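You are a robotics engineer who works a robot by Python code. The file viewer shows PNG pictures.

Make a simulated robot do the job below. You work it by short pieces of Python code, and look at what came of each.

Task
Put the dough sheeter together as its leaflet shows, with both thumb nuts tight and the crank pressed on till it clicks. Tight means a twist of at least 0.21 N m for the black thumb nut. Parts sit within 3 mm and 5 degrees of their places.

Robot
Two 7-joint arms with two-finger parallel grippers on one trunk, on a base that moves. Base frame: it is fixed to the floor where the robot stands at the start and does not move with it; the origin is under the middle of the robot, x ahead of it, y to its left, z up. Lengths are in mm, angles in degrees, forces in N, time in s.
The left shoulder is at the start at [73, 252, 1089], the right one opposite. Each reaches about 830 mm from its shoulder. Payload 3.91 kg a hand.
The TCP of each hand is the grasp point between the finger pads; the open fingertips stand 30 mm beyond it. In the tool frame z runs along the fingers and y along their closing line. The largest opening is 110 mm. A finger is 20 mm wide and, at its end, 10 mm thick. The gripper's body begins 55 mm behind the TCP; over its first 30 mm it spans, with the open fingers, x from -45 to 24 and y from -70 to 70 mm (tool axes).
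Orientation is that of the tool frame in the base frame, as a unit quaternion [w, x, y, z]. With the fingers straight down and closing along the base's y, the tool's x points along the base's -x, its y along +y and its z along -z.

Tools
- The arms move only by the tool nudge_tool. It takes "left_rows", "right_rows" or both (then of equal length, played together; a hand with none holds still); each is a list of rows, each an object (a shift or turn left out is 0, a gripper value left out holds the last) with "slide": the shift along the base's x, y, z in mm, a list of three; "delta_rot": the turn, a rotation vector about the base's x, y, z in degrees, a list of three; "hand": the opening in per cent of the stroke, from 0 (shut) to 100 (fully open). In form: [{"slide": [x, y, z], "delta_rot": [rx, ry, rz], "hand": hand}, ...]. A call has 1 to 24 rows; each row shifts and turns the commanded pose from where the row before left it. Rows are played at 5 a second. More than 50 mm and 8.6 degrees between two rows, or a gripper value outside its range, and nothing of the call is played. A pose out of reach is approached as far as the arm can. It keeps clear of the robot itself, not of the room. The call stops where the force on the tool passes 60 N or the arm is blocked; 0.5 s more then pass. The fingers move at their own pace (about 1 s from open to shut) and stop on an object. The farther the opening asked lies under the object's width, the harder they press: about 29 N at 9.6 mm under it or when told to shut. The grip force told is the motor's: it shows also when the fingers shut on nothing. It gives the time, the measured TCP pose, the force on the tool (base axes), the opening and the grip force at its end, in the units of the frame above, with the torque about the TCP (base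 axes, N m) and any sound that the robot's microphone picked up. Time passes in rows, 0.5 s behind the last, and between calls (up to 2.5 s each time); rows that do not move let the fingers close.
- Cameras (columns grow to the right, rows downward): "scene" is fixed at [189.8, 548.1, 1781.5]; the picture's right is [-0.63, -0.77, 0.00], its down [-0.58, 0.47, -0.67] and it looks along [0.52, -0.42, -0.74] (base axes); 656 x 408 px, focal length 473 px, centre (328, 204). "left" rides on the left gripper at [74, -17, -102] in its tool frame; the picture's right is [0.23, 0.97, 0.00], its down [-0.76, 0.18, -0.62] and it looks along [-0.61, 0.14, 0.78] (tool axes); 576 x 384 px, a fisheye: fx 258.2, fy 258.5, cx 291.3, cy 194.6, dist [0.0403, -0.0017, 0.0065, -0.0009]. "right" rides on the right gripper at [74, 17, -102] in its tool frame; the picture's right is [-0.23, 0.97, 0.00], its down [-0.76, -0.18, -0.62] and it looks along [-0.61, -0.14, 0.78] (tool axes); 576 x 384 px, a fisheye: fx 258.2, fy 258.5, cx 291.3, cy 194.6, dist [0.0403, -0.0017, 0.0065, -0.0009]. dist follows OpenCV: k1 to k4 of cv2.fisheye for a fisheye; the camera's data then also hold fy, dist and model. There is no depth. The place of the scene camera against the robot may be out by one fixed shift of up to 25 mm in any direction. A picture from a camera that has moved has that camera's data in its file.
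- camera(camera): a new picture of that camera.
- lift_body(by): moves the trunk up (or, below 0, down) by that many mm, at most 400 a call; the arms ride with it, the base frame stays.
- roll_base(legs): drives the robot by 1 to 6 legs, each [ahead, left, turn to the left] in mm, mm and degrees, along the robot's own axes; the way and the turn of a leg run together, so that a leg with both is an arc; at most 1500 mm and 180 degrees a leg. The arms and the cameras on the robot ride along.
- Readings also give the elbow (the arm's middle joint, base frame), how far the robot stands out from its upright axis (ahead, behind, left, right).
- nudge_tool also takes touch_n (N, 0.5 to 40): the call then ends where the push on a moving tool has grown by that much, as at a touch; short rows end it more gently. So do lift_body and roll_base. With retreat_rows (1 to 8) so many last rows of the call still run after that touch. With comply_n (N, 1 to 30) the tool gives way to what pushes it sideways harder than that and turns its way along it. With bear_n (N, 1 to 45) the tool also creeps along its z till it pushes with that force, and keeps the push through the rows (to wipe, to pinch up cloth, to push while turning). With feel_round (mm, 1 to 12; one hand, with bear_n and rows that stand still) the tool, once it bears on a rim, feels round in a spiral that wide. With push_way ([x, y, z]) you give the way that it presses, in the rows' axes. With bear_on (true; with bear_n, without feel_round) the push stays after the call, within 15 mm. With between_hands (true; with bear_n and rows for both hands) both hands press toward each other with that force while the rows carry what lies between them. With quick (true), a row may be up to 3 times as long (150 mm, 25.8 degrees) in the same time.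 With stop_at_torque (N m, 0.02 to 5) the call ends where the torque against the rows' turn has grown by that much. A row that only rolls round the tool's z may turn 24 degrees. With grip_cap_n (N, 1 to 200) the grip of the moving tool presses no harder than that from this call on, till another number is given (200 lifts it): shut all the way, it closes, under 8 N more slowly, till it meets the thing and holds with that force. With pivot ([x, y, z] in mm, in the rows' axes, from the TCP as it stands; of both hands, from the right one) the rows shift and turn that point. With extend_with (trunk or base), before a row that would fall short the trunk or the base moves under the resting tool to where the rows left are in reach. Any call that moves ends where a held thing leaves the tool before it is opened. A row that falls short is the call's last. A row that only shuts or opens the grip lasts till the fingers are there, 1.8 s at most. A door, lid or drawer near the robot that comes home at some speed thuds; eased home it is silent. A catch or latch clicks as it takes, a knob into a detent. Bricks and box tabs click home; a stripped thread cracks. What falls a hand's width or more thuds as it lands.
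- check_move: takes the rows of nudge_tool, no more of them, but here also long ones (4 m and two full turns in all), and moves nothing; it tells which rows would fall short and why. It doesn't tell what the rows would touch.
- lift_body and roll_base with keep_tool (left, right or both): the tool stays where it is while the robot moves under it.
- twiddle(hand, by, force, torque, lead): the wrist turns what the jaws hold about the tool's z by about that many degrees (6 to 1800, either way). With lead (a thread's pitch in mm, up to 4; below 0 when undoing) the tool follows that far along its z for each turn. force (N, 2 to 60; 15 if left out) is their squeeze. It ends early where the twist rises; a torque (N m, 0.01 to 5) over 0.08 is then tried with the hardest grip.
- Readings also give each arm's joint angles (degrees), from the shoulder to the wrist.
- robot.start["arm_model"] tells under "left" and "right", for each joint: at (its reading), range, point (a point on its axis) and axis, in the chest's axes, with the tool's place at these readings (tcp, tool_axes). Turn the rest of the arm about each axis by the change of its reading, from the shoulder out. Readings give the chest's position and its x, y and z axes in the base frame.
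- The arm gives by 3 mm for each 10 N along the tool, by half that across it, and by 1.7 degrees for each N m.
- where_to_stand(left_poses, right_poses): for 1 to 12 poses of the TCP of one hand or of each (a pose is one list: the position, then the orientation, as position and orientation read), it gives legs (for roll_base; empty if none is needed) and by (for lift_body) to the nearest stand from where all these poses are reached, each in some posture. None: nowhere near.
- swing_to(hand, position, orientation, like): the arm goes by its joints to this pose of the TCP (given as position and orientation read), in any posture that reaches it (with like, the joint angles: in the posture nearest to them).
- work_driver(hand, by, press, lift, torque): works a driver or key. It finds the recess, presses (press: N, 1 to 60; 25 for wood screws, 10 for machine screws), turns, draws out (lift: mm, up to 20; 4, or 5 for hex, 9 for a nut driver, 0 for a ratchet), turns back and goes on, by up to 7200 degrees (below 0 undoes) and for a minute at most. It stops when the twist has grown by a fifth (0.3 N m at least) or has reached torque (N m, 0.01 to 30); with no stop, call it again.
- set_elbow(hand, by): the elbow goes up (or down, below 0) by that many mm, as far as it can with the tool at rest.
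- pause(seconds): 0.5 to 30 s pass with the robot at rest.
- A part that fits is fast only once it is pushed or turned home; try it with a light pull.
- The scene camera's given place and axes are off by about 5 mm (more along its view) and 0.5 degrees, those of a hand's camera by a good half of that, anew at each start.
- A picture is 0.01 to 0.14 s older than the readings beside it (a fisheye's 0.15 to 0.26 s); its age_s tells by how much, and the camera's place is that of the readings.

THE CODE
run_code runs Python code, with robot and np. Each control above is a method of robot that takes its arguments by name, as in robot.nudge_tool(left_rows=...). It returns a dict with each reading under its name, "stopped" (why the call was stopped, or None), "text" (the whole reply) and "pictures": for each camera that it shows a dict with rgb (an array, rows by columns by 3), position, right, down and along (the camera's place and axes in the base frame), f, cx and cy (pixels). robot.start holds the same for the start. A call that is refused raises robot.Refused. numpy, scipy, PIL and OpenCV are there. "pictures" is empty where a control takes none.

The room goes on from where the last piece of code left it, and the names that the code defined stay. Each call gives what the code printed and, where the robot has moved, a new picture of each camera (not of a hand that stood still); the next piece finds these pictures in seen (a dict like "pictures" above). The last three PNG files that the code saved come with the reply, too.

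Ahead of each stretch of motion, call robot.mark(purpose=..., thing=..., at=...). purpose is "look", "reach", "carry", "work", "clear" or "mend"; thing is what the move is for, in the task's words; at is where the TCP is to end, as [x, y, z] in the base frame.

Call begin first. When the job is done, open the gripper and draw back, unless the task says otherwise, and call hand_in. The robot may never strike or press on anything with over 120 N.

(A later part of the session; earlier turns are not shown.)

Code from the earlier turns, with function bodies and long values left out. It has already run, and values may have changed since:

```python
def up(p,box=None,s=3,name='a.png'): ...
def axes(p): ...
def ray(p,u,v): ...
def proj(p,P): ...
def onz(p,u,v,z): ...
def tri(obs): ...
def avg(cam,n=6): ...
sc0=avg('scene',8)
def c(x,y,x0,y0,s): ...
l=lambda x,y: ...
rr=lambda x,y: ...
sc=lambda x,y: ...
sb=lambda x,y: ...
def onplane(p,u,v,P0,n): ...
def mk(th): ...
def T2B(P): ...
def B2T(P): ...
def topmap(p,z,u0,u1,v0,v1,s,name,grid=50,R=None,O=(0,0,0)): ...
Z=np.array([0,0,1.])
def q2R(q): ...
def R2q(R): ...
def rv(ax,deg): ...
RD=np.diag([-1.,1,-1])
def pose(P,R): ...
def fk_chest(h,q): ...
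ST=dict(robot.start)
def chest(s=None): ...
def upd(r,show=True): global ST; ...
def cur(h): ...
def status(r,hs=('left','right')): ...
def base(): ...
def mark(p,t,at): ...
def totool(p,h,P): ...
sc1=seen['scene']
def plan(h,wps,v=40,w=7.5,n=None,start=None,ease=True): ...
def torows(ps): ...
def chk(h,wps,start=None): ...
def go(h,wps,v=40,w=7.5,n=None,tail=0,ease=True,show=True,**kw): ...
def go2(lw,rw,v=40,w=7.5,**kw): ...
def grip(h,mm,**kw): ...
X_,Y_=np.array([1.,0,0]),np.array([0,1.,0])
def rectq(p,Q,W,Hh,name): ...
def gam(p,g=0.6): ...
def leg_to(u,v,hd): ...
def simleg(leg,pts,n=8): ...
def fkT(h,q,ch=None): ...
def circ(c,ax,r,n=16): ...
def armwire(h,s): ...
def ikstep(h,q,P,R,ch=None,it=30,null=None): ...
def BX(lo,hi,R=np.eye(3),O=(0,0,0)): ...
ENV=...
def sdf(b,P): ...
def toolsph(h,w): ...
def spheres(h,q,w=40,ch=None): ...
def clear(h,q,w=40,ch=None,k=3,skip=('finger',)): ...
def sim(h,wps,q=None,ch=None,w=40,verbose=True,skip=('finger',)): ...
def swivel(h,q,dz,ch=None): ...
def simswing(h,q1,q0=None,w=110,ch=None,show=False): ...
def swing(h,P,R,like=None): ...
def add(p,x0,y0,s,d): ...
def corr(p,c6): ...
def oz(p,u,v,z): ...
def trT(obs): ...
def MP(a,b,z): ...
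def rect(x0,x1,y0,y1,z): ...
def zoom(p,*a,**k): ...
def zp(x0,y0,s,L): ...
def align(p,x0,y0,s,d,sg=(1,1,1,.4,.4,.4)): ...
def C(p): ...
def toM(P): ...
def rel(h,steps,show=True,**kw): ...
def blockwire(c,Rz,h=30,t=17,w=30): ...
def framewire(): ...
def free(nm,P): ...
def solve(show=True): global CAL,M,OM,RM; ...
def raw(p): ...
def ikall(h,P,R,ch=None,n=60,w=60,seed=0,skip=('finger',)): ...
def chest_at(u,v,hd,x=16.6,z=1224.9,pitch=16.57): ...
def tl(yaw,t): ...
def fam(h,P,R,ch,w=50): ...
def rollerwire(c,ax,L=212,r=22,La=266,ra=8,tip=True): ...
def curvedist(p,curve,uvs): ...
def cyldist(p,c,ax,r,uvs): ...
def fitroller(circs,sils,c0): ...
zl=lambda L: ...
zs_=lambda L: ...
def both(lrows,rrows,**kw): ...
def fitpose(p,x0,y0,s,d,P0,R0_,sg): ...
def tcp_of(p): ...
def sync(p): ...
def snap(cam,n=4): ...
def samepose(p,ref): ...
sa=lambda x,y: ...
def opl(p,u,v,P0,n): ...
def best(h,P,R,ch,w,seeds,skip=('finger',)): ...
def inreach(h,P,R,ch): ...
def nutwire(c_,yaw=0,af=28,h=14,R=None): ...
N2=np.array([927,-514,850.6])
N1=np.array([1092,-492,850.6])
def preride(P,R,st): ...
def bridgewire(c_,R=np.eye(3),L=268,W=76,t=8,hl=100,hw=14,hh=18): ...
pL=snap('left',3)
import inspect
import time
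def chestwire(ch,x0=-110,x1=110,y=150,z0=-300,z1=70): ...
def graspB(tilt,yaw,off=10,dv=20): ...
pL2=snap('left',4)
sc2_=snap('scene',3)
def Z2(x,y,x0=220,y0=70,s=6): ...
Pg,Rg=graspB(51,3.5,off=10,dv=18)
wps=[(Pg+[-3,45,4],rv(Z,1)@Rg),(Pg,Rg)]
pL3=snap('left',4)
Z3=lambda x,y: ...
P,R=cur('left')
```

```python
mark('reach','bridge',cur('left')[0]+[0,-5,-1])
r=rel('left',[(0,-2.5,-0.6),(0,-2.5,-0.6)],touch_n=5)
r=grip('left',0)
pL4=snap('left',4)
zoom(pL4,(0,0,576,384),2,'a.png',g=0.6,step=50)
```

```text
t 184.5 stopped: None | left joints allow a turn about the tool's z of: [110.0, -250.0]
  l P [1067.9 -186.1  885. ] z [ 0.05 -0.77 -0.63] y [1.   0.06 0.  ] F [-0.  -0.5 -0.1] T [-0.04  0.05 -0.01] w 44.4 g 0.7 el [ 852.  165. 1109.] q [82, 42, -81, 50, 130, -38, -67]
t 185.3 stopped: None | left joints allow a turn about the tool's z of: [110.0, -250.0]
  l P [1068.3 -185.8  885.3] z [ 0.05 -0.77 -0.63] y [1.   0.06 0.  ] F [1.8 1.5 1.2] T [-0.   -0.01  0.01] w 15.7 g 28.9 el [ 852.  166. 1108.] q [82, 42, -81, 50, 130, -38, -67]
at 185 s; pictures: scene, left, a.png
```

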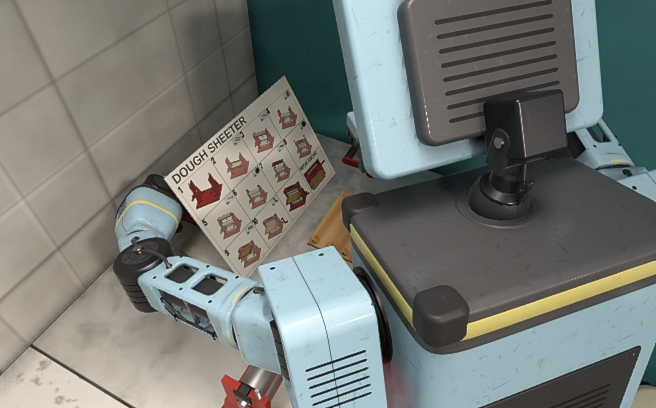

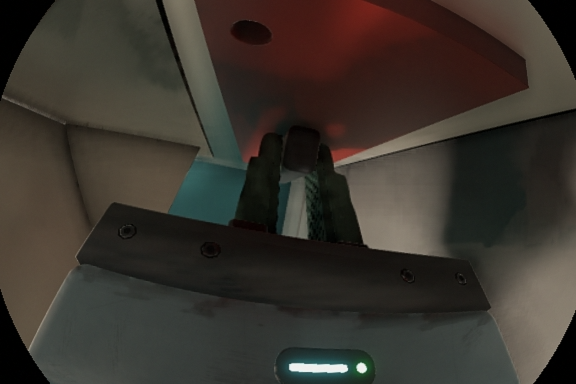

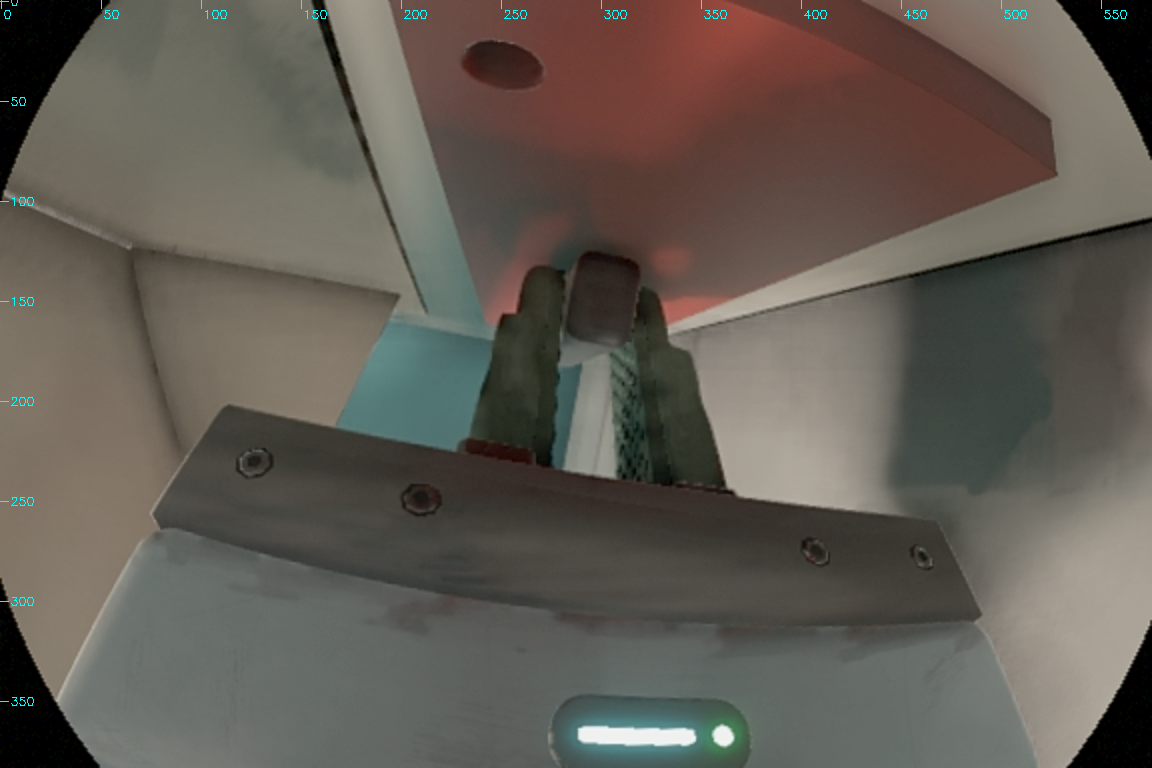

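```python
P0,Rb0=cur('left'); Pb0=P0.copy()
wps=[(P0+[0,8,8],Rb0),(P0+[-1,80,22],Rb0),(P0+[-8,220,55],Rb0),(P0+[-40,380,120],Rb0)]
sim('left',wps,w=16)
mark('carry','bridge',MP(0,45,1085))
r=go('left',wps,v=26)
pL5=snap('left',4)
zoom(pL5,(0,0,576,384),2,'a.png',g=0.6,step=50)
```

```text
l [1068.0, -178.0, 894.0] q [82, 45, -81, 53, 129, -37, -65] err 0.1 el [854.0, 178.0, 1112.0] path (6, 'body', 'back') end [(6, 'body', 'back'), (13, 'fore', 'leaf')]
l [1067.0, -106.0, 908.0] q [80, 57, -80, 65, 131, -37, -66] err 0.2 el [852.0, 248.0, 1128.0] path (6, 'body', 'back') end [(7, 'body', 'back'), (34, 'body', 'gus0')]
l [1060.0, 34.0, 941.0] q [73, 78, -76, 77, 141, -42, -76] err 0.2 el [819.0, 354.0, 1167.0] path (8, 'body', 'back') end [(14, 'body', 'back'), (71, 'upper', 'studL')]
l [1028.0, 194.0, 1006.0] q [71, 100, -78, 84, 156, -54, -91] err 0.2 el [749.0, 439.0, 1239.0] path (16, 'body', 'back') end [(46, 'body', 'back'), (92, 'upper', 'studL')]
t 189.1 stopped: None | left joints allow a turn about the tool's z of: [80.0, -260.0]
  l P [1027.4  194.8 1004.2] z [ 0.05 -0.77 -0.64] y [1.   0.06 0.  ] F [ 0.3 -0.5 -4.8] T [ 0.21  0.01 -0.02] w 15.8 g 29.0 el [ 748.  440. 1240.] q [70, 100, -77, 84, 156, -53, -91]
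at 189 s; pictures: scene, left, a.png
```

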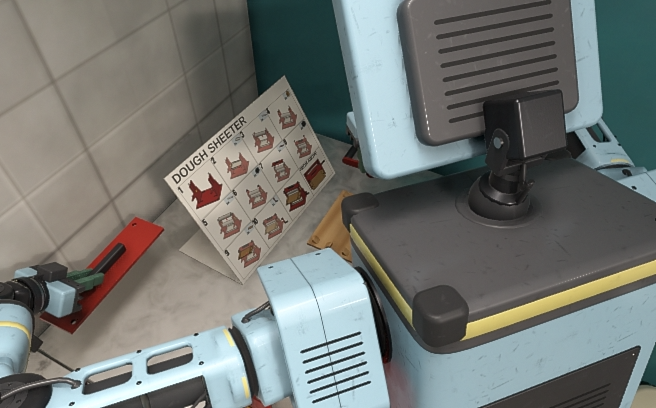

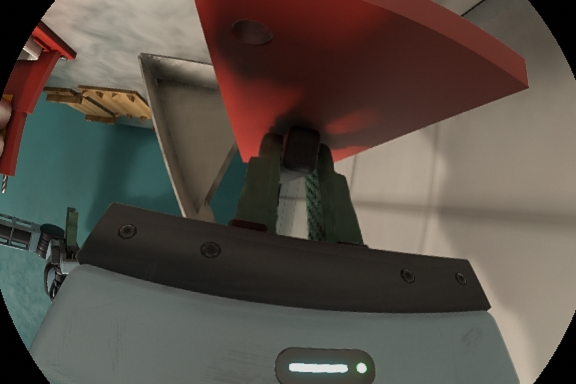

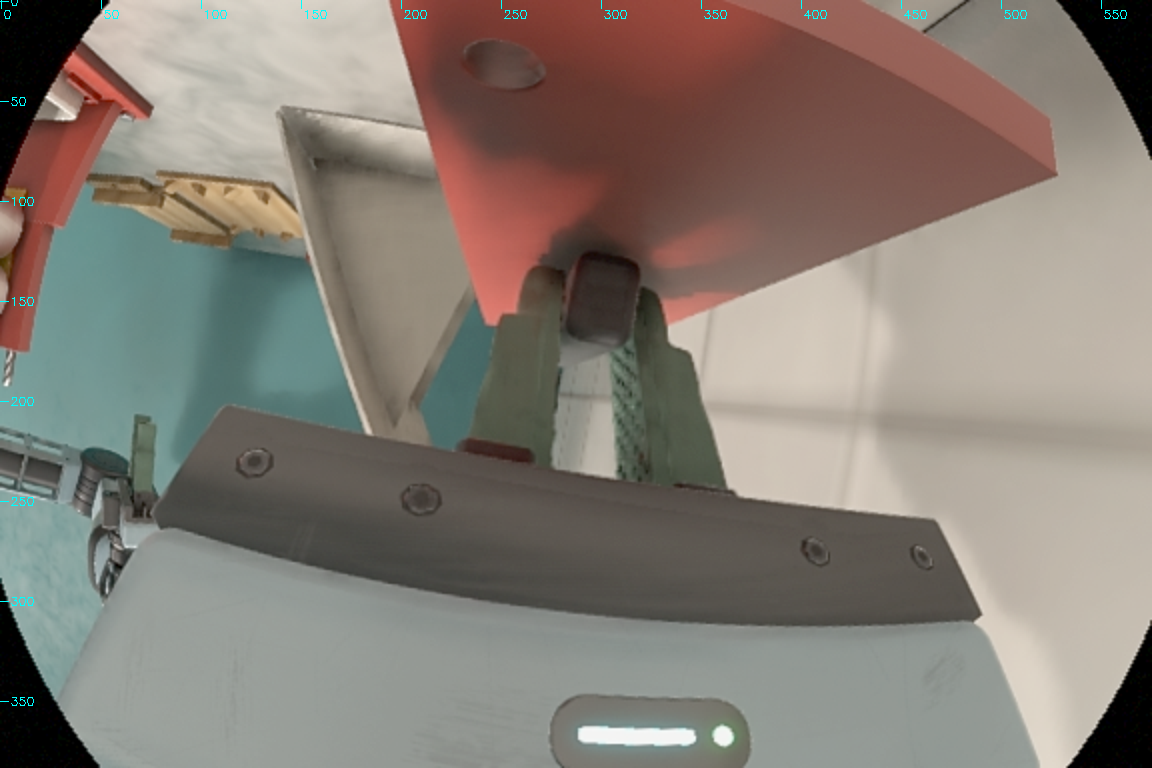

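```python
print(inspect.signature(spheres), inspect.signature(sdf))
sc5=snap('scene',4)
qL=np.array(ST['left_joint angles'])
S=spheres('left',qL,16)
print(type(S),len(S))
try:
    P,R=cur('left')
    for s_ in S: print(s_[0] if isinstance(s_[0],str) else '', [np.round(R.T@(x-P),0) if isinstance(x,np.ndarray) else x for x in s_])
except Exception as e: print(e,S)
print(fkT('left',qL))
```

```text
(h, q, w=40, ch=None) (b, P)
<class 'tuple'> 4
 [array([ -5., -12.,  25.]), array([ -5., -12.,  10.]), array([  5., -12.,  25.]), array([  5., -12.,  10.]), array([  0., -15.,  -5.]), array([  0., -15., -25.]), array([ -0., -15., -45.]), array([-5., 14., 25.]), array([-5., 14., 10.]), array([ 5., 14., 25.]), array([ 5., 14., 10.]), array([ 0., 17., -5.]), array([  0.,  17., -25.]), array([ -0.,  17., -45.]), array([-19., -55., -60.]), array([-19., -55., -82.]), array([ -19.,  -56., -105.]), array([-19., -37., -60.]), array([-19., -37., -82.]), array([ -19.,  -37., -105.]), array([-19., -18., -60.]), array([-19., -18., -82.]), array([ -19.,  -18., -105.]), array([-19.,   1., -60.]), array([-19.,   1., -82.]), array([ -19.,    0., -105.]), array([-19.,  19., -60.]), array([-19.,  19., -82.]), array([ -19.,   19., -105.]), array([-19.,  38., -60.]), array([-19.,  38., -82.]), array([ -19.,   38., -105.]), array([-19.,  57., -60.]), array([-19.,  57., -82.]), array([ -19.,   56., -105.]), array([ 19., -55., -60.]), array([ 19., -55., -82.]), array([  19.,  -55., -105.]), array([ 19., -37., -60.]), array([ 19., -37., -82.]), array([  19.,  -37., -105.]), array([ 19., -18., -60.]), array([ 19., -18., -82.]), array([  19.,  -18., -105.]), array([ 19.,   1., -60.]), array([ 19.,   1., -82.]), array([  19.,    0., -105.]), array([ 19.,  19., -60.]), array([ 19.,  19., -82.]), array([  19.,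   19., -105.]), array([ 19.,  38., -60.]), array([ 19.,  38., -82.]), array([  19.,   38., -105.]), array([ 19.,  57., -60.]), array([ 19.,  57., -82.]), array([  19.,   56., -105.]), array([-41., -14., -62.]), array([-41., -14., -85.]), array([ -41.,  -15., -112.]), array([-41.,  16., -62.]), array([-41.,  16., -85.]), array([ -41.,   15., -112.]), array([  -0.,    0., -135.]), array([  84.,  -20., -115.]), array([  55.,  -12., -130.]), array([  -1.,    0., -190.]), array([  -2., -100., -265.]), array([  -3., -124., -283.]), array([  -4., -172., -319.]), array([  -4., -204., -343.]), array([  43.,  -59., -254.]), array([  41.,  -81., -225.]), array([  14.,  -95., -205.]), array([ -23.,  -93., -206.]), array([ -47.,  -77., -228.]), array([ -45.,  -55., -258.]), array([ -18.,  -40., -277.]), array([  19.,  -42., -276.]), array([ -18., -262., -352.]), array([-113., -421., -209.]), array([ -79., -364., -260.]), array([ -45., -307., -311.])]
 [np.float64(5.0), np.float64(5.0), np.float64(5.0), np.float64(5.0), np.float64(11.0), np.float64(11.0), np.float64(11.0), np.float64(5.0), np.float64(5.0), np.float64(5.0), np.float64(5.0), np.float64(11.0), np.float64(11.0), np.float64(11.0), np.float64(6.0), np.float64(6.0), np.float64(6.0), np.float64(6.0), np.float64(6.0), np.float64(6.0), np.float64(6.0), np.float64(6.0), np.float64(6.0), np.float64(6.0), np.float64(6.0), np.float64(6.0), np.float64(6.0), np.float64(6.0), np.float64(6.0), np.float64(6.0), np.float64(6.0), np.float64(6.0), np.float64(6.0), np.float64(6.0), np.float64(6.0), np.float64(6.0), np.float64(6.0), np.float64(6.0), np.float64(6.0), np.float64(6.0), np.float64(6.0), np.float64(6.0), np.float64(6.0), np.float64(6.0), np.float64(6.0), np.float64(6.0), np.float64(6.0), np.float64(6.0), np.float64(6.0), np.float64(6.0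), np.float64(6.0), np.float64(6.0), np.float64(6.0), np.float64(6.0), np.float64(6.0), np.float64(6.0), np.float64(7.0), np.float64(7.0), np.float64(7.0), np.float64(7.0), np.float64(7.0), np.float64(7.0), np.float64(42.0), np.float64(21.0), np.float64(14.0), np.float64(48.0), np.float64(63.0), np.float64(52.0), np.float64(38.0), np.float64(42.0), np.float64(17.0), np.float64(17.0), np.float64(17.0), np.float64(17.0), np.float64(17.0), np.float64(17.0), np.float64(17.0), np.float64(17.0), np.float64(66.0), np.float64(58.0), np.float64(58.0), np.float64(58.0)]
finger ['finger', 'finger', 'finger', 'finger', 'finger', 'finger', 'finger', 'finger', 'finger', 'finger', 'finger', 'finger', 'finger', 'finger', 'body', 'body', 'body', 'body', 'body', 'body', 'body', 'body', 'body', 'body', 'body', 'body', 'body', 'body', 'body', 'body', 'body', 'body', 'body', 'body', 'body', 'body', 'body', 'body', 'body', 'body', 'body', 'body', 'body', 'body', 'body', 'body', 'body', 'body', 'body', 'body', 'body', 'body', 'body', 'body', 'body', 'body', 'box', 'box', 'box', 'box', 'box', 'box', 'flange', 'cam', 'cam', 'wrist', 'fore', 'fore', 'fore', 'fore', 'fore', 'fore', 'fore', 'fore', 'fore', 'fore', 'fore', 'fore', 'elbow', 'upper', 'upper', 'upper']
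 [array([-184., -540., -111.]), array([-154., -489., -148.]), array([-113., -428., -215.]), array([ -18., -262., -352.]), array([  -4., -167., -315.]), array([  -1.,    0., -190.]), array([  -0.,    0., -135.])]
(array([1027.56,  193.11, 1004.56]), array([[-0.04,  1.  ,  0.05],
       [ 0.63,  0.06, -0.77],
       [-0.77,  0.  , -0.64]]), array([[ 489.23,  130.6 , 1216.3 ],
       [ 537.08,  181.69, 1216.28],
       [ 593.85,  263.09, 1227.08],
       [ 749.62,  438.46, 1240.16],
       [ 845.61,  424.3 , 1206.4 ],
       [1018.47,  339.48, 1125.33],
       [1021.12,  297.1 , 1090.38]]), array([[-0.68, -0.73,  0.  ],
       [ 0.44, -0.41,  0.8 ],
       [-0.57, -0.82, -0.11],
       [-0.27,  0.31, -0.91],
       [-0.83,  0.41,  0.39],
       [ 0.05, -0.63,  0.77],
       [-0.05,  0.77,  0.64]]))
at 189 s; pictures: none, as the robot has not moved
```

```python
from scipy.optimize import minimize
print(N1,N2)
LIM=np.array(robot.start['arm_model']['right']['range'])
OB=['back','side','leaf','gus1','table']
def mind(h,q,w,ch,obs=OB,allv=False):
    Cs,rs,ns,_=spheres(h,q,w,ch)
    Cs=np.array(Cs); rs=np.array(rs)
    D=[]
    fin=np.array([n=='finger' for n in ns])
    for o in obs:
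        d=sdf(ENV[o],Cs)-rs
        if o=='table': d=np.where(fin,100,d)
        D.append(d)
    D=np.array(D)
    return D if allv else D.min()
def optnut(N,q0,st0,maxtilt=50,maxlean=8,w=42,fixst=False,zc=1222):
    def unpack(x):
        q=x[:7]; st=(st0 if fixst else (x[7]*10,x[8]*10,x[9])); return q,st,chest_at(*st,z=zc)
    def f(x): return -x[10]+2e-5*np.sum((x[:7]-q0)**2)
    def ceq(x):
        q,st,ch=unpack(x); P,R=fkT('right',q,ch)[:2]
        return (P+R[:,2]*20-np.array([N[0],N[1],865.]))/10
    def cin(x):
        q,st,ch=unpack(x); P,R=fkT('right',q,ch)[:2]
        D=mind('right',q,w,ch,allv=True)
        hd=np.radians(st[2])
        wall=st[1]-290*abs(np.sin(hd))-280*np.cos(hd)+564-25
        return np.r_[(np.minimum(D,80).ravel()-x[10])/10,(-R[2,2]-np.cos(np.radians(maxtilt)))*50,(np.sin(np.radians(maxlean))-R[2,1])*50,(np.sin(np.radians(maxlean))+R[2,1])*50,wall/10]
    x0=np.r_[q0,st0[0]/10,st0[1]/10,st0[2],0]
    b=[(l+6,h-6) for l,h in LIM]+[(25,35),(-25,25),(-10,45),(-50,60)]
    b[3]=(22,138)
    res=minimize(f,x0,method='SLSQP',bounds=b,constraints=[{'type':'eq','fun':ceq},{'type':'ineq','fun':cin}],options={'maxiter':80,'ftol':1e-3,'eps':1e-3})
    q,st,ch=unpack(res.x); P,R,J,_=fkT('right',q,ch)
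    return dict(q=q,st=st,P=P,R=R,c=mind('right',q,w,ch),err=np.abs(ceq(res.x)).max()*10,el=J[3],wr=J[5],ch=ch)
def shw(o,w=42): print('c %.1f err %.1f'%(o['c'],o['err']),'st',np.round(o['st']),'q',o['q'].round(),'z',o['R'][:,2].round(2),'x',o['R'][:,0].round(2),'y',o['R'][:,1].round(2),'el',o['el'].round(),'wr',o['wr'].round(),clear('right',o['q'],w,o['ch']))
t=time.time()
st0=(350,-50,25); ch=chest_at(*st0)
qr=np.array(ST['right_joint angles'])
res1=[]
for yaw in (180,90,0,270):
  for seed in (qr,np.array([100,20,-80,50,80,-60,0.]),np.array([60,60,-20,50,0,0,0.])):
    R=rv(Y_,-30)@rv(Z,yaw)@RD
    q=ikstep('right',seed,np.array([1090,-495,865.])-20*R[:,2],R,ch,60)
    q=q[0] if isinstance(q,tuple) else q
    o=optnut((1090,-495),q,st0); res1.append(o); shw(o)
  print(time.time()-t)
  if time.time()-t>100: break
```

```text
[1092.  -492.   850.6] [ 927.  -514.   850.6]
c 15.3 err 0.0 st [343. -15.  30.] q [  90.   86. -107.   65.  -94.   29.   22.] z [ 0.53 -0.1  -0.84] x [ 0.85 -0.    0.53] y [-0.05 -0.99  0.08] el [ 710. -474. 1192.] wr [ 980. -474. 1042.] [(15, 'fore', 'side'), (15, 'wrist', 'leaf'), (23, 'cam', 'back')]
c 15.3 err 0.0 st [346. -13.  31.] q [  82.   87.  -99.   66.   85.  -30. -158.] z [ 0.53 -0.1  -0.84] x [0.85 0.   0.53] y [-0.05 -0.99  0.09] el [ 710. -474. 1193.] wr [ 980. -474. 1042.] [(15, 'fore', 'side'), (15, 'wrist', 'leaf'), (23, 'cam', 'back')]
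c 15.3 err 0.0 st [347. -12.  31.] q [ 78.  87. -95.  66. -95.  29.  22.] z [ 0.53 -0.1  -0.84] x [0.85 0.   0.53] y [-0.05 -0.99  0.08] el [ 710. -474. 1193.] wr [ 980. -474. 1042.] [(15, 'fore', 'side'), (15, 'wrist', 'leaf'), (23, 'cam', 'back')]
0.5207638740539551
c -10.4 err 0.0 st [ 344. -120.   37.] q [  91.   81. -100.   61.  -91.   63.  119.] z [ 0.12 -0.16 -0.98] x [-0.15 -0.98  0.14] y [-0.98  0.13 -0.14] el [ 784. -508. 1189.] wr [1065. -462. 1071.] [(-10, 'body', 'back'), (-10, 'elbow', 'side'), (-10, 'fore', 'leaf')]
c -10.4 err 0.0 st [ 345. -118.   37.] q [ 85.  81. -94.  61.  88. -63. -61.] z [ 0.12 -0.16 -0.98] x [-0.15 -0.98  0.14] y [-0.98  0.13 -0.14] el [ 782. -508. 1185.] wr [1065. -462. 1071.] [(-10, 'body', 'back'), (-10, 'elbow', 'side'), (-10, 'fore', 'leaf')]
c -10.4 err 0.0 st [ 342. -127.   36.] q [ 104.   78. -117.   60.   93.  -61.  -61.] z [ 0.12 -0.16 -0.98] x [-0.15 -0.98  0.14] y [-0.98  0.13 -0.14] el [ 788. -508. 1198.] wr [1065. -462. 1071.] [(-10, 'body', 'back'), (-10, 'elbow', 'side'), (-10, 'fore', 'leaf')]
0.8989849090576172
c 15.3 err 0.0 st [340. -18.  29.] q [  95.   84. -112.   64.  -94.   30. -158.] z [ 0.53 -0.1  -0.84] x [-0.85  0.   -0.53] y [ 0.05  0.99 -0.09] el [ 710. -474. 1192.] wr [ 980. -474. 1042.] [(15, 'fore', 'side'), (15, 'wrist', 'leaf'), (44, 'box', 'back')]
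c 15.3 err 0.0 st [348. -12.  31.] q [ 77.  88. -93.  67.  85. -30.  22.] z [ 0.53 -0.1  -0.85] x [-0.85  0.   -0.53] y [ 0.05  0.99 -0.09] el [ 710. -474. 1193.] wr [ 980. -474. 1042.] [(15, 'fore', 'leaf'), (15, 'fore', 'side'), (44, 'box', 'back')]
c 15.3 err 0.0 st [328. -28.  35.] q [ 22.  89. -39.  65.  86. -30.  22.] z [ 0.53 -0.1  -0.85] x [-0.85 -0.   -0.53] y [ 0.05  0.99 -0.09] el [ 710. -474. 1192.] wr [ 980. -474. 1042.] [(15, 'fore', 'leaf'), (15, 'fore', 'side'), (44, 'box', 'back')]
1.4638020992279053
c -6.3 err 0.0 st [ 342. -105.   37.] q [  93.   81. -104.   58.  -85.   59.  -76.] z [ 0.14 -0.1  -0.99] x [ 0.    0.99 -0.1 ] y [0.99 0.01 0.14] el [ 777. -499. 1191.] wr [1061. -474. 1072.] [(-6, 'body', 'back'), (-6, 'fore', 'leaf'), (0, 'elbow', 'side')]
c -6.3 err 0.0 st [ 340. -103.   38.] q [ 72.  82. -79.  58.  90. -62. 104.] z [ 0.14 -0.1  -0.98] x [-0.    0.99 -0.1 ] y [0.99 0.01 0.14] el [ 773. -499. 1180.] wr [1061. -473. 1072.] [(-6, 'body', 'back'), (-6, 'fore', 'leaf'), (-1, 'elbow', 'side')]
c -16.2 err 0.0 st [267. -45.  21.] q [ 62.  29.  13.  37. -21. -47.  52.] z [ 0.6  -0.47 -0.64] x [-0.38  0.53 -0.75] y [0.7  0.7  0.14] el [ 662. -342. 1035.] wr [ 964. -396. 1000.] [(-16, 'fore', 'leaf'), (-8, 'wrist', 'gus1'), (18, 'cam', 'table')]
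1.8337070941925049
at 189 s; pictures: none, as the robot has not moved
```

```python
def sphwire(p,h,q,w,ch,names=('wrist','fore','flange','elbow','cam','upper')):
    Cs,rs,ns,_=spheres(h,q,w,ch); O=B2T(np.array(p['position'])); W=[]
    for c_,r_,n in zip(Cs,rs,ns):
        if n not in names: continue
        d=c_-O; d/=np.linalg.norm(d); a=np.cross(d,[0,0,1.]); a/=np.linalg.norm(a); b=np.cross(d,a)
        W.append(np.array([c_+r_*(a*np.cos(t)+b*np.sin(t)) for t in np.linspace(0,2*np.pi,30)]))
    return W
ch0=(np.array(robot.start['chest position']),np.array(robot.start['chest axes']).T)
zoom(sc0,(260,200,520,408),4,'a.png',step=50,pts=sphwire(sc0,'left',np.array(robot.start['left_joint angles']),110,ch0))
zoom(sc2_,(20,170,260,380),4,'b.png',step=50,pts=sphwire(sc2_,'left',np.array([82.1,63.7,-87.8,74.4,129.1,-28.1,-58.2]),44,None))
zoom(sc1,(280,100,520,340),4,'c.png',step=50)
```

```text
at 189 s; pictures: a.png, b.png, c.png
```

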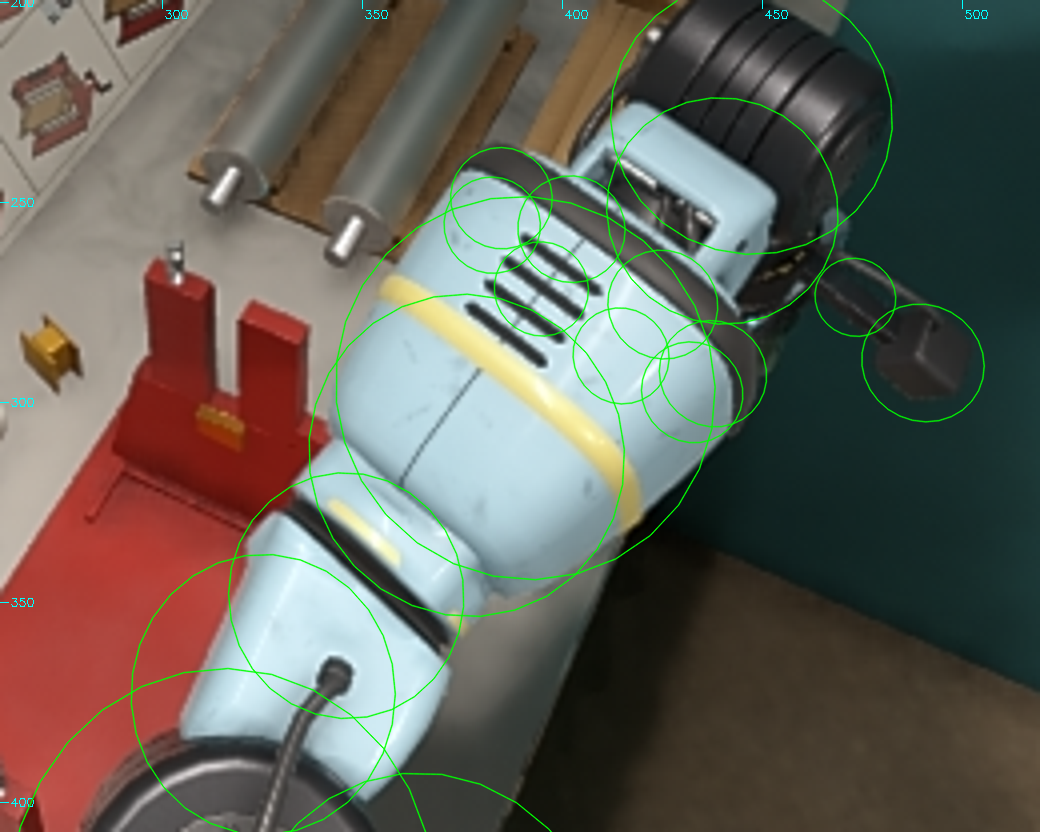

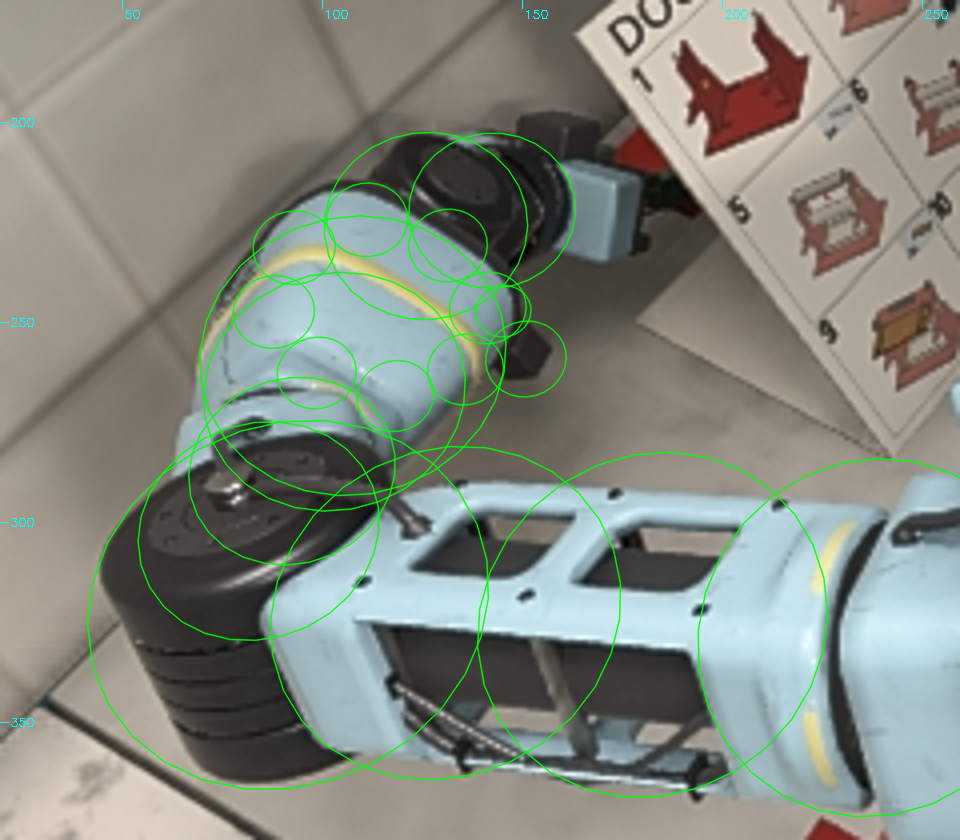

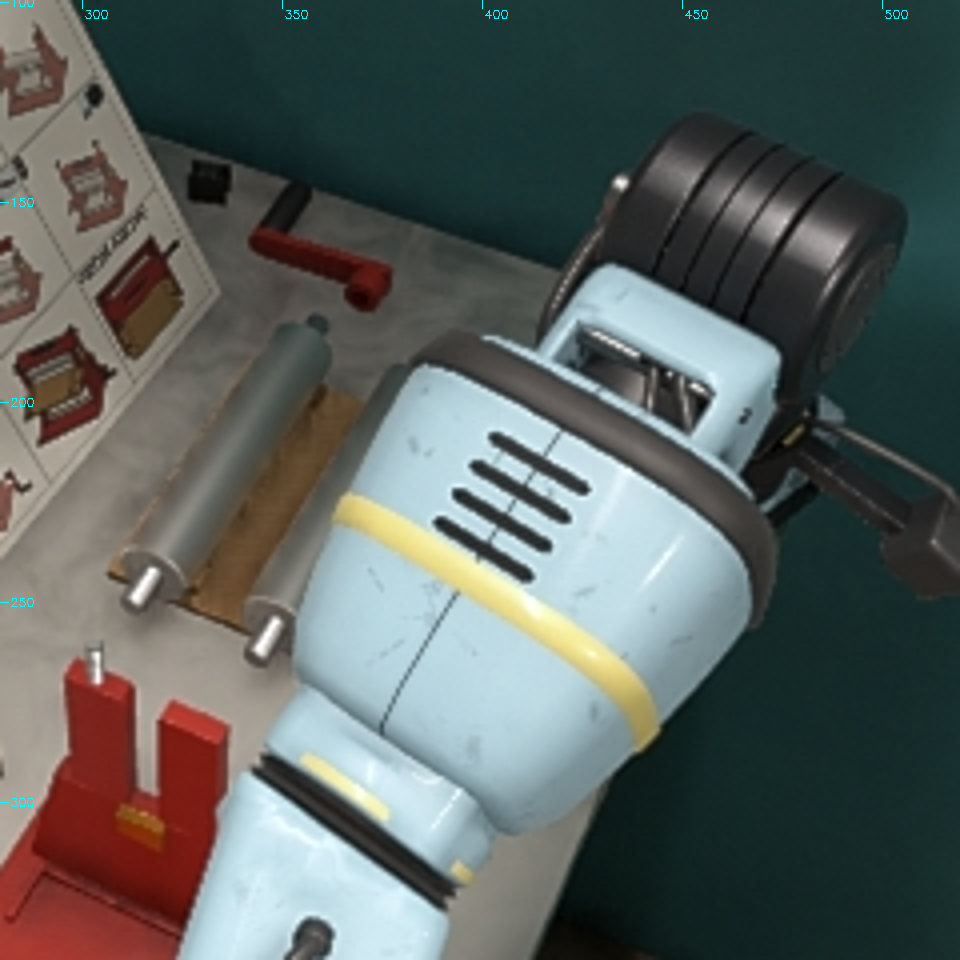

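```python
_sph0=spheres if '_sph0' not in globals() else _sph0
def spheres(h,q,w=40,ch=None):
    Cs,rs,ns,J=_sph0(h,q,w,ch)
    d=J[4]-J[5]; d/=np.linalg.norm(d)
    ex=[J[5]+d*30,J[5]+d*55,J[5]+d*80,J[5]+d*102]
    return np.vstack([np.array(Cs),ex]),np.r_[rs,[47,54,61,63]],list(ns)+['neck','neck','neck','fore'],J
def optnut(N,q0,st0,maxtilt=50,maxlean=6,w=42,fixst=False,zc=1222,yawr=None,umax=345,off=0,dg=22,zg=862):
    def unpack(x):
        q=x[:7]; st=(st0 if fixst else (x[7]*10,x[8]*10,x[9])); return q,st,chest_at(*st,z=zc)
    def f(x): return -x[10]+2e-4*np.sum((x[:7]-q0)**2)
    def ceq(x):
        q,st,ch=unpack(x); P,R=fkT('right',q,ch)[:2]
        return (P+R[:,2]*dg+R[:,1]*x[11]-np.array([N[0],N[1],zg]))/10
    def cin(x):
        q,st,ch=unpack(x); P,R=fkT('right',q,ch)[:2]
        D=mind('right',q,w+2*off,ch,allv=True)
        hd=np.radians(st[2])
        wall=st[1]-290*abs(np.sin(hd))-280*np.cos(hd)+564-25
        ex=[]
        if yawr is not None:
            ya=np.degrees(np.arctan(-R[0,1]/R[1,1])); ex=[ya-yawr[0],yawr[1]-ya]
        return np.r_[(np.minimum(D,80).ravel()-x[10])/10,(np.sin(np.radians(maxtilt))-np.hypot(R[0,2],R[1,2]))*50,(np.sin(np.radians(maxlean))-R[2,1])*50,(np.sin(np.radians(maxlean))+R[2,1])*50,wall/10,ex]
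    x0=np.r_[q0,st0[0]/10,st0[1]/10,st0[2],0,0]
    b=[(l+6,h-6) for l,h in LIM]+[(25,umax/10),(-25,25),(-10,45),(-50,60),(-off-1e-3,off+1e-3)]
    b[3]=(22,138)
    res=minimize(f,x0,method='SLSQP',bounds=b,constraints=[{'type':'eq','fun':ceq},{'type':'ineq','fun':cin}],options={'maxiter':120,'ftol':1e-3,'eps':1e-3})
    q,st,ch=unpack(res.x); P,R,J,_=fkT('right',q,ch)
    return dict(q=q,st=st,P=P,R=R,c=mind('right',q,w+2*off,ch),err=np.abs(ceq(res.x)).max()*10,el=J[3],wr=J[5],ch=ch,off=res.x[11])
qa=np.array([100,60,-90,65,-90,40,30.]); qb=qa.copy(); qb[6]=-150
for zc in (1222,1262):
  for mt in (2,10,20,35,45,60):
    for q_ in (qa,qb):
        o=optnut((1090,-495),q_,(340,-30,30),maxtilt=mt,zc=zc); print(zc,mt,end=' '); shw(o)
```

```text
1222 2 c -20.8 err 0.0 st [ 319. -113.   45.] q [ 104.   80. -131.   39.  -56.   63.   40.] z [ 0.02 -0.03 -1.  ] x [ 0.72 -0.7   0.03] y [-0.7  -0.72  0.01] el [ 805. -442. 1193.] wr [1086. -489. 1074.] [(-20, 'cam', 'back'), (-20, 'cam', 'side'), (-18, 'fore', 'leaf')]
1222 2 c -2.9 err 0.0 st [ 338. -130.   38.] q [ 101.   75. -117.   48.  -69.   63. -166.] z [ 0.03 -0.01 -1.  ] x [-0.99  0.14 -0.03] y [ 0.14  0.99 -0.  ] el [ 798. -492. 1192.] wr [1083. -493. 1074.] [(-2, 'box', 'back'), (-2, 'fore', 'side'), (2, 'fore', 'leaf')]
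1222 10 c -7.8 err 0.0 st [ 333. -129.   31.] q [  98.   67. -109.   51.  -83.   60.   55.] z [ 0.15 -0.09 -0.98] x [ 0.76 -0.63  0.17] y [-0.64 -0.77 -0.02] el [ 773. -506. 1183.] wr [1059. -475. 1071.] [(-7, 'cam', 'back'), (-7, 'elbow', 'side'), (-7, 'fore', 'leaf')]
1222 10 c -0.2 err 0.0 st [ 345. -117.   40.] q [ 108.   83. -124.   56.  -74.   60. -148.] z [ 0.07 -0.05 -1.  ] x [-0.92  0.37 -0.09] y [ 0.37  0.93 -0.01] el [ 793. -497. 1201.] wr [1074. -485. 1073.] [(0, 'box', 'back'), (0, 'fore', 'leaf'), (0, 'fore', 'side')]
1222 20 c -1.1 err 0.0 st [345. -50.  39.] q [ 122.   94. -135.   63.  -78.   43.   24.] z [ 0.34 -0.   -0.94] x [ 0.89 -0.31  0.33] y [-0.29 -0.95 -0.1 ] el [ 739. -485. 1195.] wr [1018. -495. 1061.] [(-1, 'fore', 'leaf'), (-1, 'fore', 'side'), (0, 'cam', 'back')]
1222 20 c -0.2 err 0.0 st [ 345. -117.   40.] q [ 108.   83. -124.   56.  -74.   60. -148.] z [ 0.07 -0.05 -1.  ] x [-0.92  0.37 -0.09] y [ 0.37  0.93 -0.01] el [ 793. -497. 1201.] wr [1074. -485. 1073.] [(0, 'box', 'back'), (0, 'fore', 'leaf'), (0, 'fore', 'side')]
1222 35 c 1.3 err 0.0 st [330. -22.  43.] q [ 142.  109. -138.   57.  -85.   46.   -8.] z [ 0.44  0.05 -0.89] x [ 0.9  -0.    0.45] y [ 0.02 -1.   -0.04] el [ 707. -456. 1148.] wr [ 996. -505. 1052.] [(1, 'body', 'side'), (1, 'neck', 'leaf'), (7, 'cam', 'back')]
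1222 35 c -0.2 err 0.0 st [ 345. -117.   40.] q [ 108.   83. -124.   56.  -74.   60. -148.] z [ 0.07 -0.05 -1.  ] x [-0.92  0.37 -0.09] y [ 0.37  0.93 -0.01] el [ 793. -497. 1201.] wr [1074. -485. 1073.] [(0, 'box', 'back'), (0, 'fore', 'leaf'), (0, 'fore', 'side')]
1222 45 c 1.3 err 0.0 st [330. -22.  43.] q [ 142.  109. -138.   57.  -85.   46.   -8.] z [ 0.44  0.05 -0.89] x [ 0.9  -0.    0.45] y [ 0.02 -1.   -0.04] el [ 707. -456. 1148.] wr [ 996. -505. 1052.] [(1, 'body', 'side'), (1, 'neck', 'leaf'), (7, 'cam', 'back')]
1222 45 c -0.2 err 0.0 st [ 345. -117.   40.] q [ 108.   83. -124.   56.  -74.   60. -148.] z [ 0.07 -0.05 -1.  ] x [-0.92  0.37 -0.09] y [ 0.37  0.93 -0.01] el [ 793. -497. 1201.] wr [1074. -485. 1073.] [(0, 'box', 'back'), (0, 'fore', 'leaf'), (0, 'fore', 'side')]
1222 60 c 1.3 err 0.0 st [330. -22.  43.] q [ 142.  109. -138.   57.  -85.   46.   -8.] z [ 0.44  0.05 -0.89] x [ 0.9  -0.    0.45] y [ 0.02 -1.   -0.04] el [ 707. -456. 1148.] wr [ 996. -505. 1052.] [(1, 'body', 'side'), (1, 'neck', 'leaf'), (7, 'cam', 'back')]
1222 60 c -0.2 err 0.0 st [ 345. -117.   40.] q [ 108.   83. -124.   56.  -74.   60. -148.] z [ 0.07 -0.05 -1.  ] x [-0.92  0.37 -0.09] y [ 0.37  0.93 -0.01] el [ 793. -497. 1201.] wr [1074. -485. 1073.] [(0, 'box', 'back'), (0, 'fore', 'leaf'), (0, 'fore', 'side')]
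1262 2 c -20.8 err 0.0 st [ 327. -146.   33.] q [  93.   57. -124.   27.  -53.   63.   42.] z [ 0.02 -0.03 -1.  ] x [ 0.72 -0.69  0.03] y [-0.69 -0.72  0.01] el [ 803. -450. 1191.] wr [1086. -489. 1074.] [(-20, 'cam', 'back'), (-20, 'cam', 'side'), (-16, 'fore', 'leaf')]
1262 2 c -3.1 err 0.0 st [ 345. -123.   36.] q [  91.   71. -113.   42.  -64.   60. -149.] z [ 0.03 -0.   -1.  ] x [-0.87  0.49 -0.03] y [0.49 0.87 0.02] el [ 805. -477. 1209.] wr [1083. -495. 1074.] [(-3, 'box', 'back'), (0, 'fore', 'leaf'), (2, 'fore', 'side')]
1262 10 c -7.6 err 0.0 st [ 345. -133.   32.] q [  95.   68. -113.   53.  -80.   54.   57.] z [ 0.14 -0.1  -0.98] x [ 0.75 -0.64  0.17] y [-0.64 -0.77 -0.02] el [ 788. -506. 1213.] wr [1059. -475. 1071.] [(-7, 'cam', 'back'), (-7, 'cam', 'side'), (-7, 'fore', 'leaf')]
1262 10 c 2.1 err 0.0 st [ 345. -113.   45.] q [  96.   88. -124.   53.  -60.   50. -150.] z [ 0.1   0.01 -1.  ] x [-0.87  0.49 -0.08] y [0.49 0.87 0.05] el [ 807. -476. 1233.] wr [1070. -497. 1073.] [(2, 'box', 'back'), (2, 'fore', 'leaf'), (2, 'fore', 'side')]
1262 20 c -0.8 err 0.0 st [345. -73.  19.] q [ 82.  56. -87.  41. -86.  48.  20.] z [ 0.34  0.01 -0.94] x [ 0.9  -0.29  0.33] y [-0.27 -0.96 -0.1 ] el [ 730. -480. 1172.] wr [1018. -497. 1061.] [(0, 'cam', 'back'), (0, 'fore', 'leaf'), (0, 'fore', 'side')]
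1262 20 c 2.1 err 0.0 st [ 345. -113.   45.] q [  97.   88. -124.   53.  -60.   50. -150.] z [ 0.1   0.01 -1.  ] x [-0.87  0.49 -0.08] y [0.49 0.87 0.05] el [ 807. -476. 1233.] wr [1070. -497. 1073.] [(2, 'body', 'back'), (2, 'fore', 'leaf'), (2, 'fore', 'side')]
1262 35 c 3.9 err 0.0 st [345. -32.  18.] q [  95.   61. -122.   51.  -65.   19.   11.] z [ 0.57  0.   -0.82] x [ 0.81 -0.18  0.56] y [-0.14 -0.98 -0.1 ] el [ 711. -472. 1204.] wr [ 968. -496. 1036.] [(3, 'fore', 'side'), (3, 'neck', 'leaf'), (36, 'cam', 'back')]
1262 35 c 2.1 err 0.0 st [ 345. -113.   45.] q [  97.   88. -124.   53.  -60.   50. -150.] z [ 0.1   0.01 -1.  ] x [-0.87  0.49 -0.08] y [0.49 0.87 0.05] el [ 807. -476. 1233.] wr [1070. -497. 1073.] [(2, 'body', 'back'), (2, 'fore', 'leaf'), (2, 'fore', 'side')]
1262 45 c 6.2 err 0.0 st [345.  -3.  13.] q [ 73.  58. -82.  45. -83.  18.  -5.] z [ 0.71  0.01 -0.71] x [ 0.71 -0.    0.71] y [ 0. -1. -0.] el [ 666. -459. 1149.] wr [ 940. -496. 1012.] [(6, 'body', 'side'), (6, 'neck', 'leaf'), (34, 'box', 'table')]
1262 45 c 2.1 err 0.0 st [ 345. -113.   45.] q [  97.   88. -124.   53.  -60.   50. -150.] z [ 0.1   0.01 -1.  ] x [-0.87  0.49 -0.08] y [0.49 0.87 0.05] el [ 807. -476. 1233.] wr [1070. -497. 1073.] [(2, 'body', 'back'), (2, 'fore', 'leaf'), (2, 'fore', 'side')]
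1262 60 c 7.2 err 0.4 st [345.  -9.   9.] q [  79.   52. -101.   44.  -86.   -1.    8.] z [ 0.83 -0.01 -0.55] x [ 0.55 -0.    0.83] y [-0.01 -1.    0.  ] el [ 656. -462. 1147.] wr [ 913. -494.  979.] [(7, 'body', 'side'), (7, 'neck', 'leaf'), (15, 'box', 'table')]
1262 60 c 2.1 err 0.0 st [ 345. -113.   45.] q [  97.   88. -124.   53.  -60.   50. -150.] z [ 0.1   0.01 -1.  ] x [-0.87  0.49 -0.08] y [0.49 0.87 0.05] el [ 807. -476. 1233.] wr [1070. -497. 1073.] [(2, 'body', 'back'), (2, 'fore', 'leaf'), (2, 'fore', 'side')]
at 189 s; pictures: none, as the robot has not moved
```

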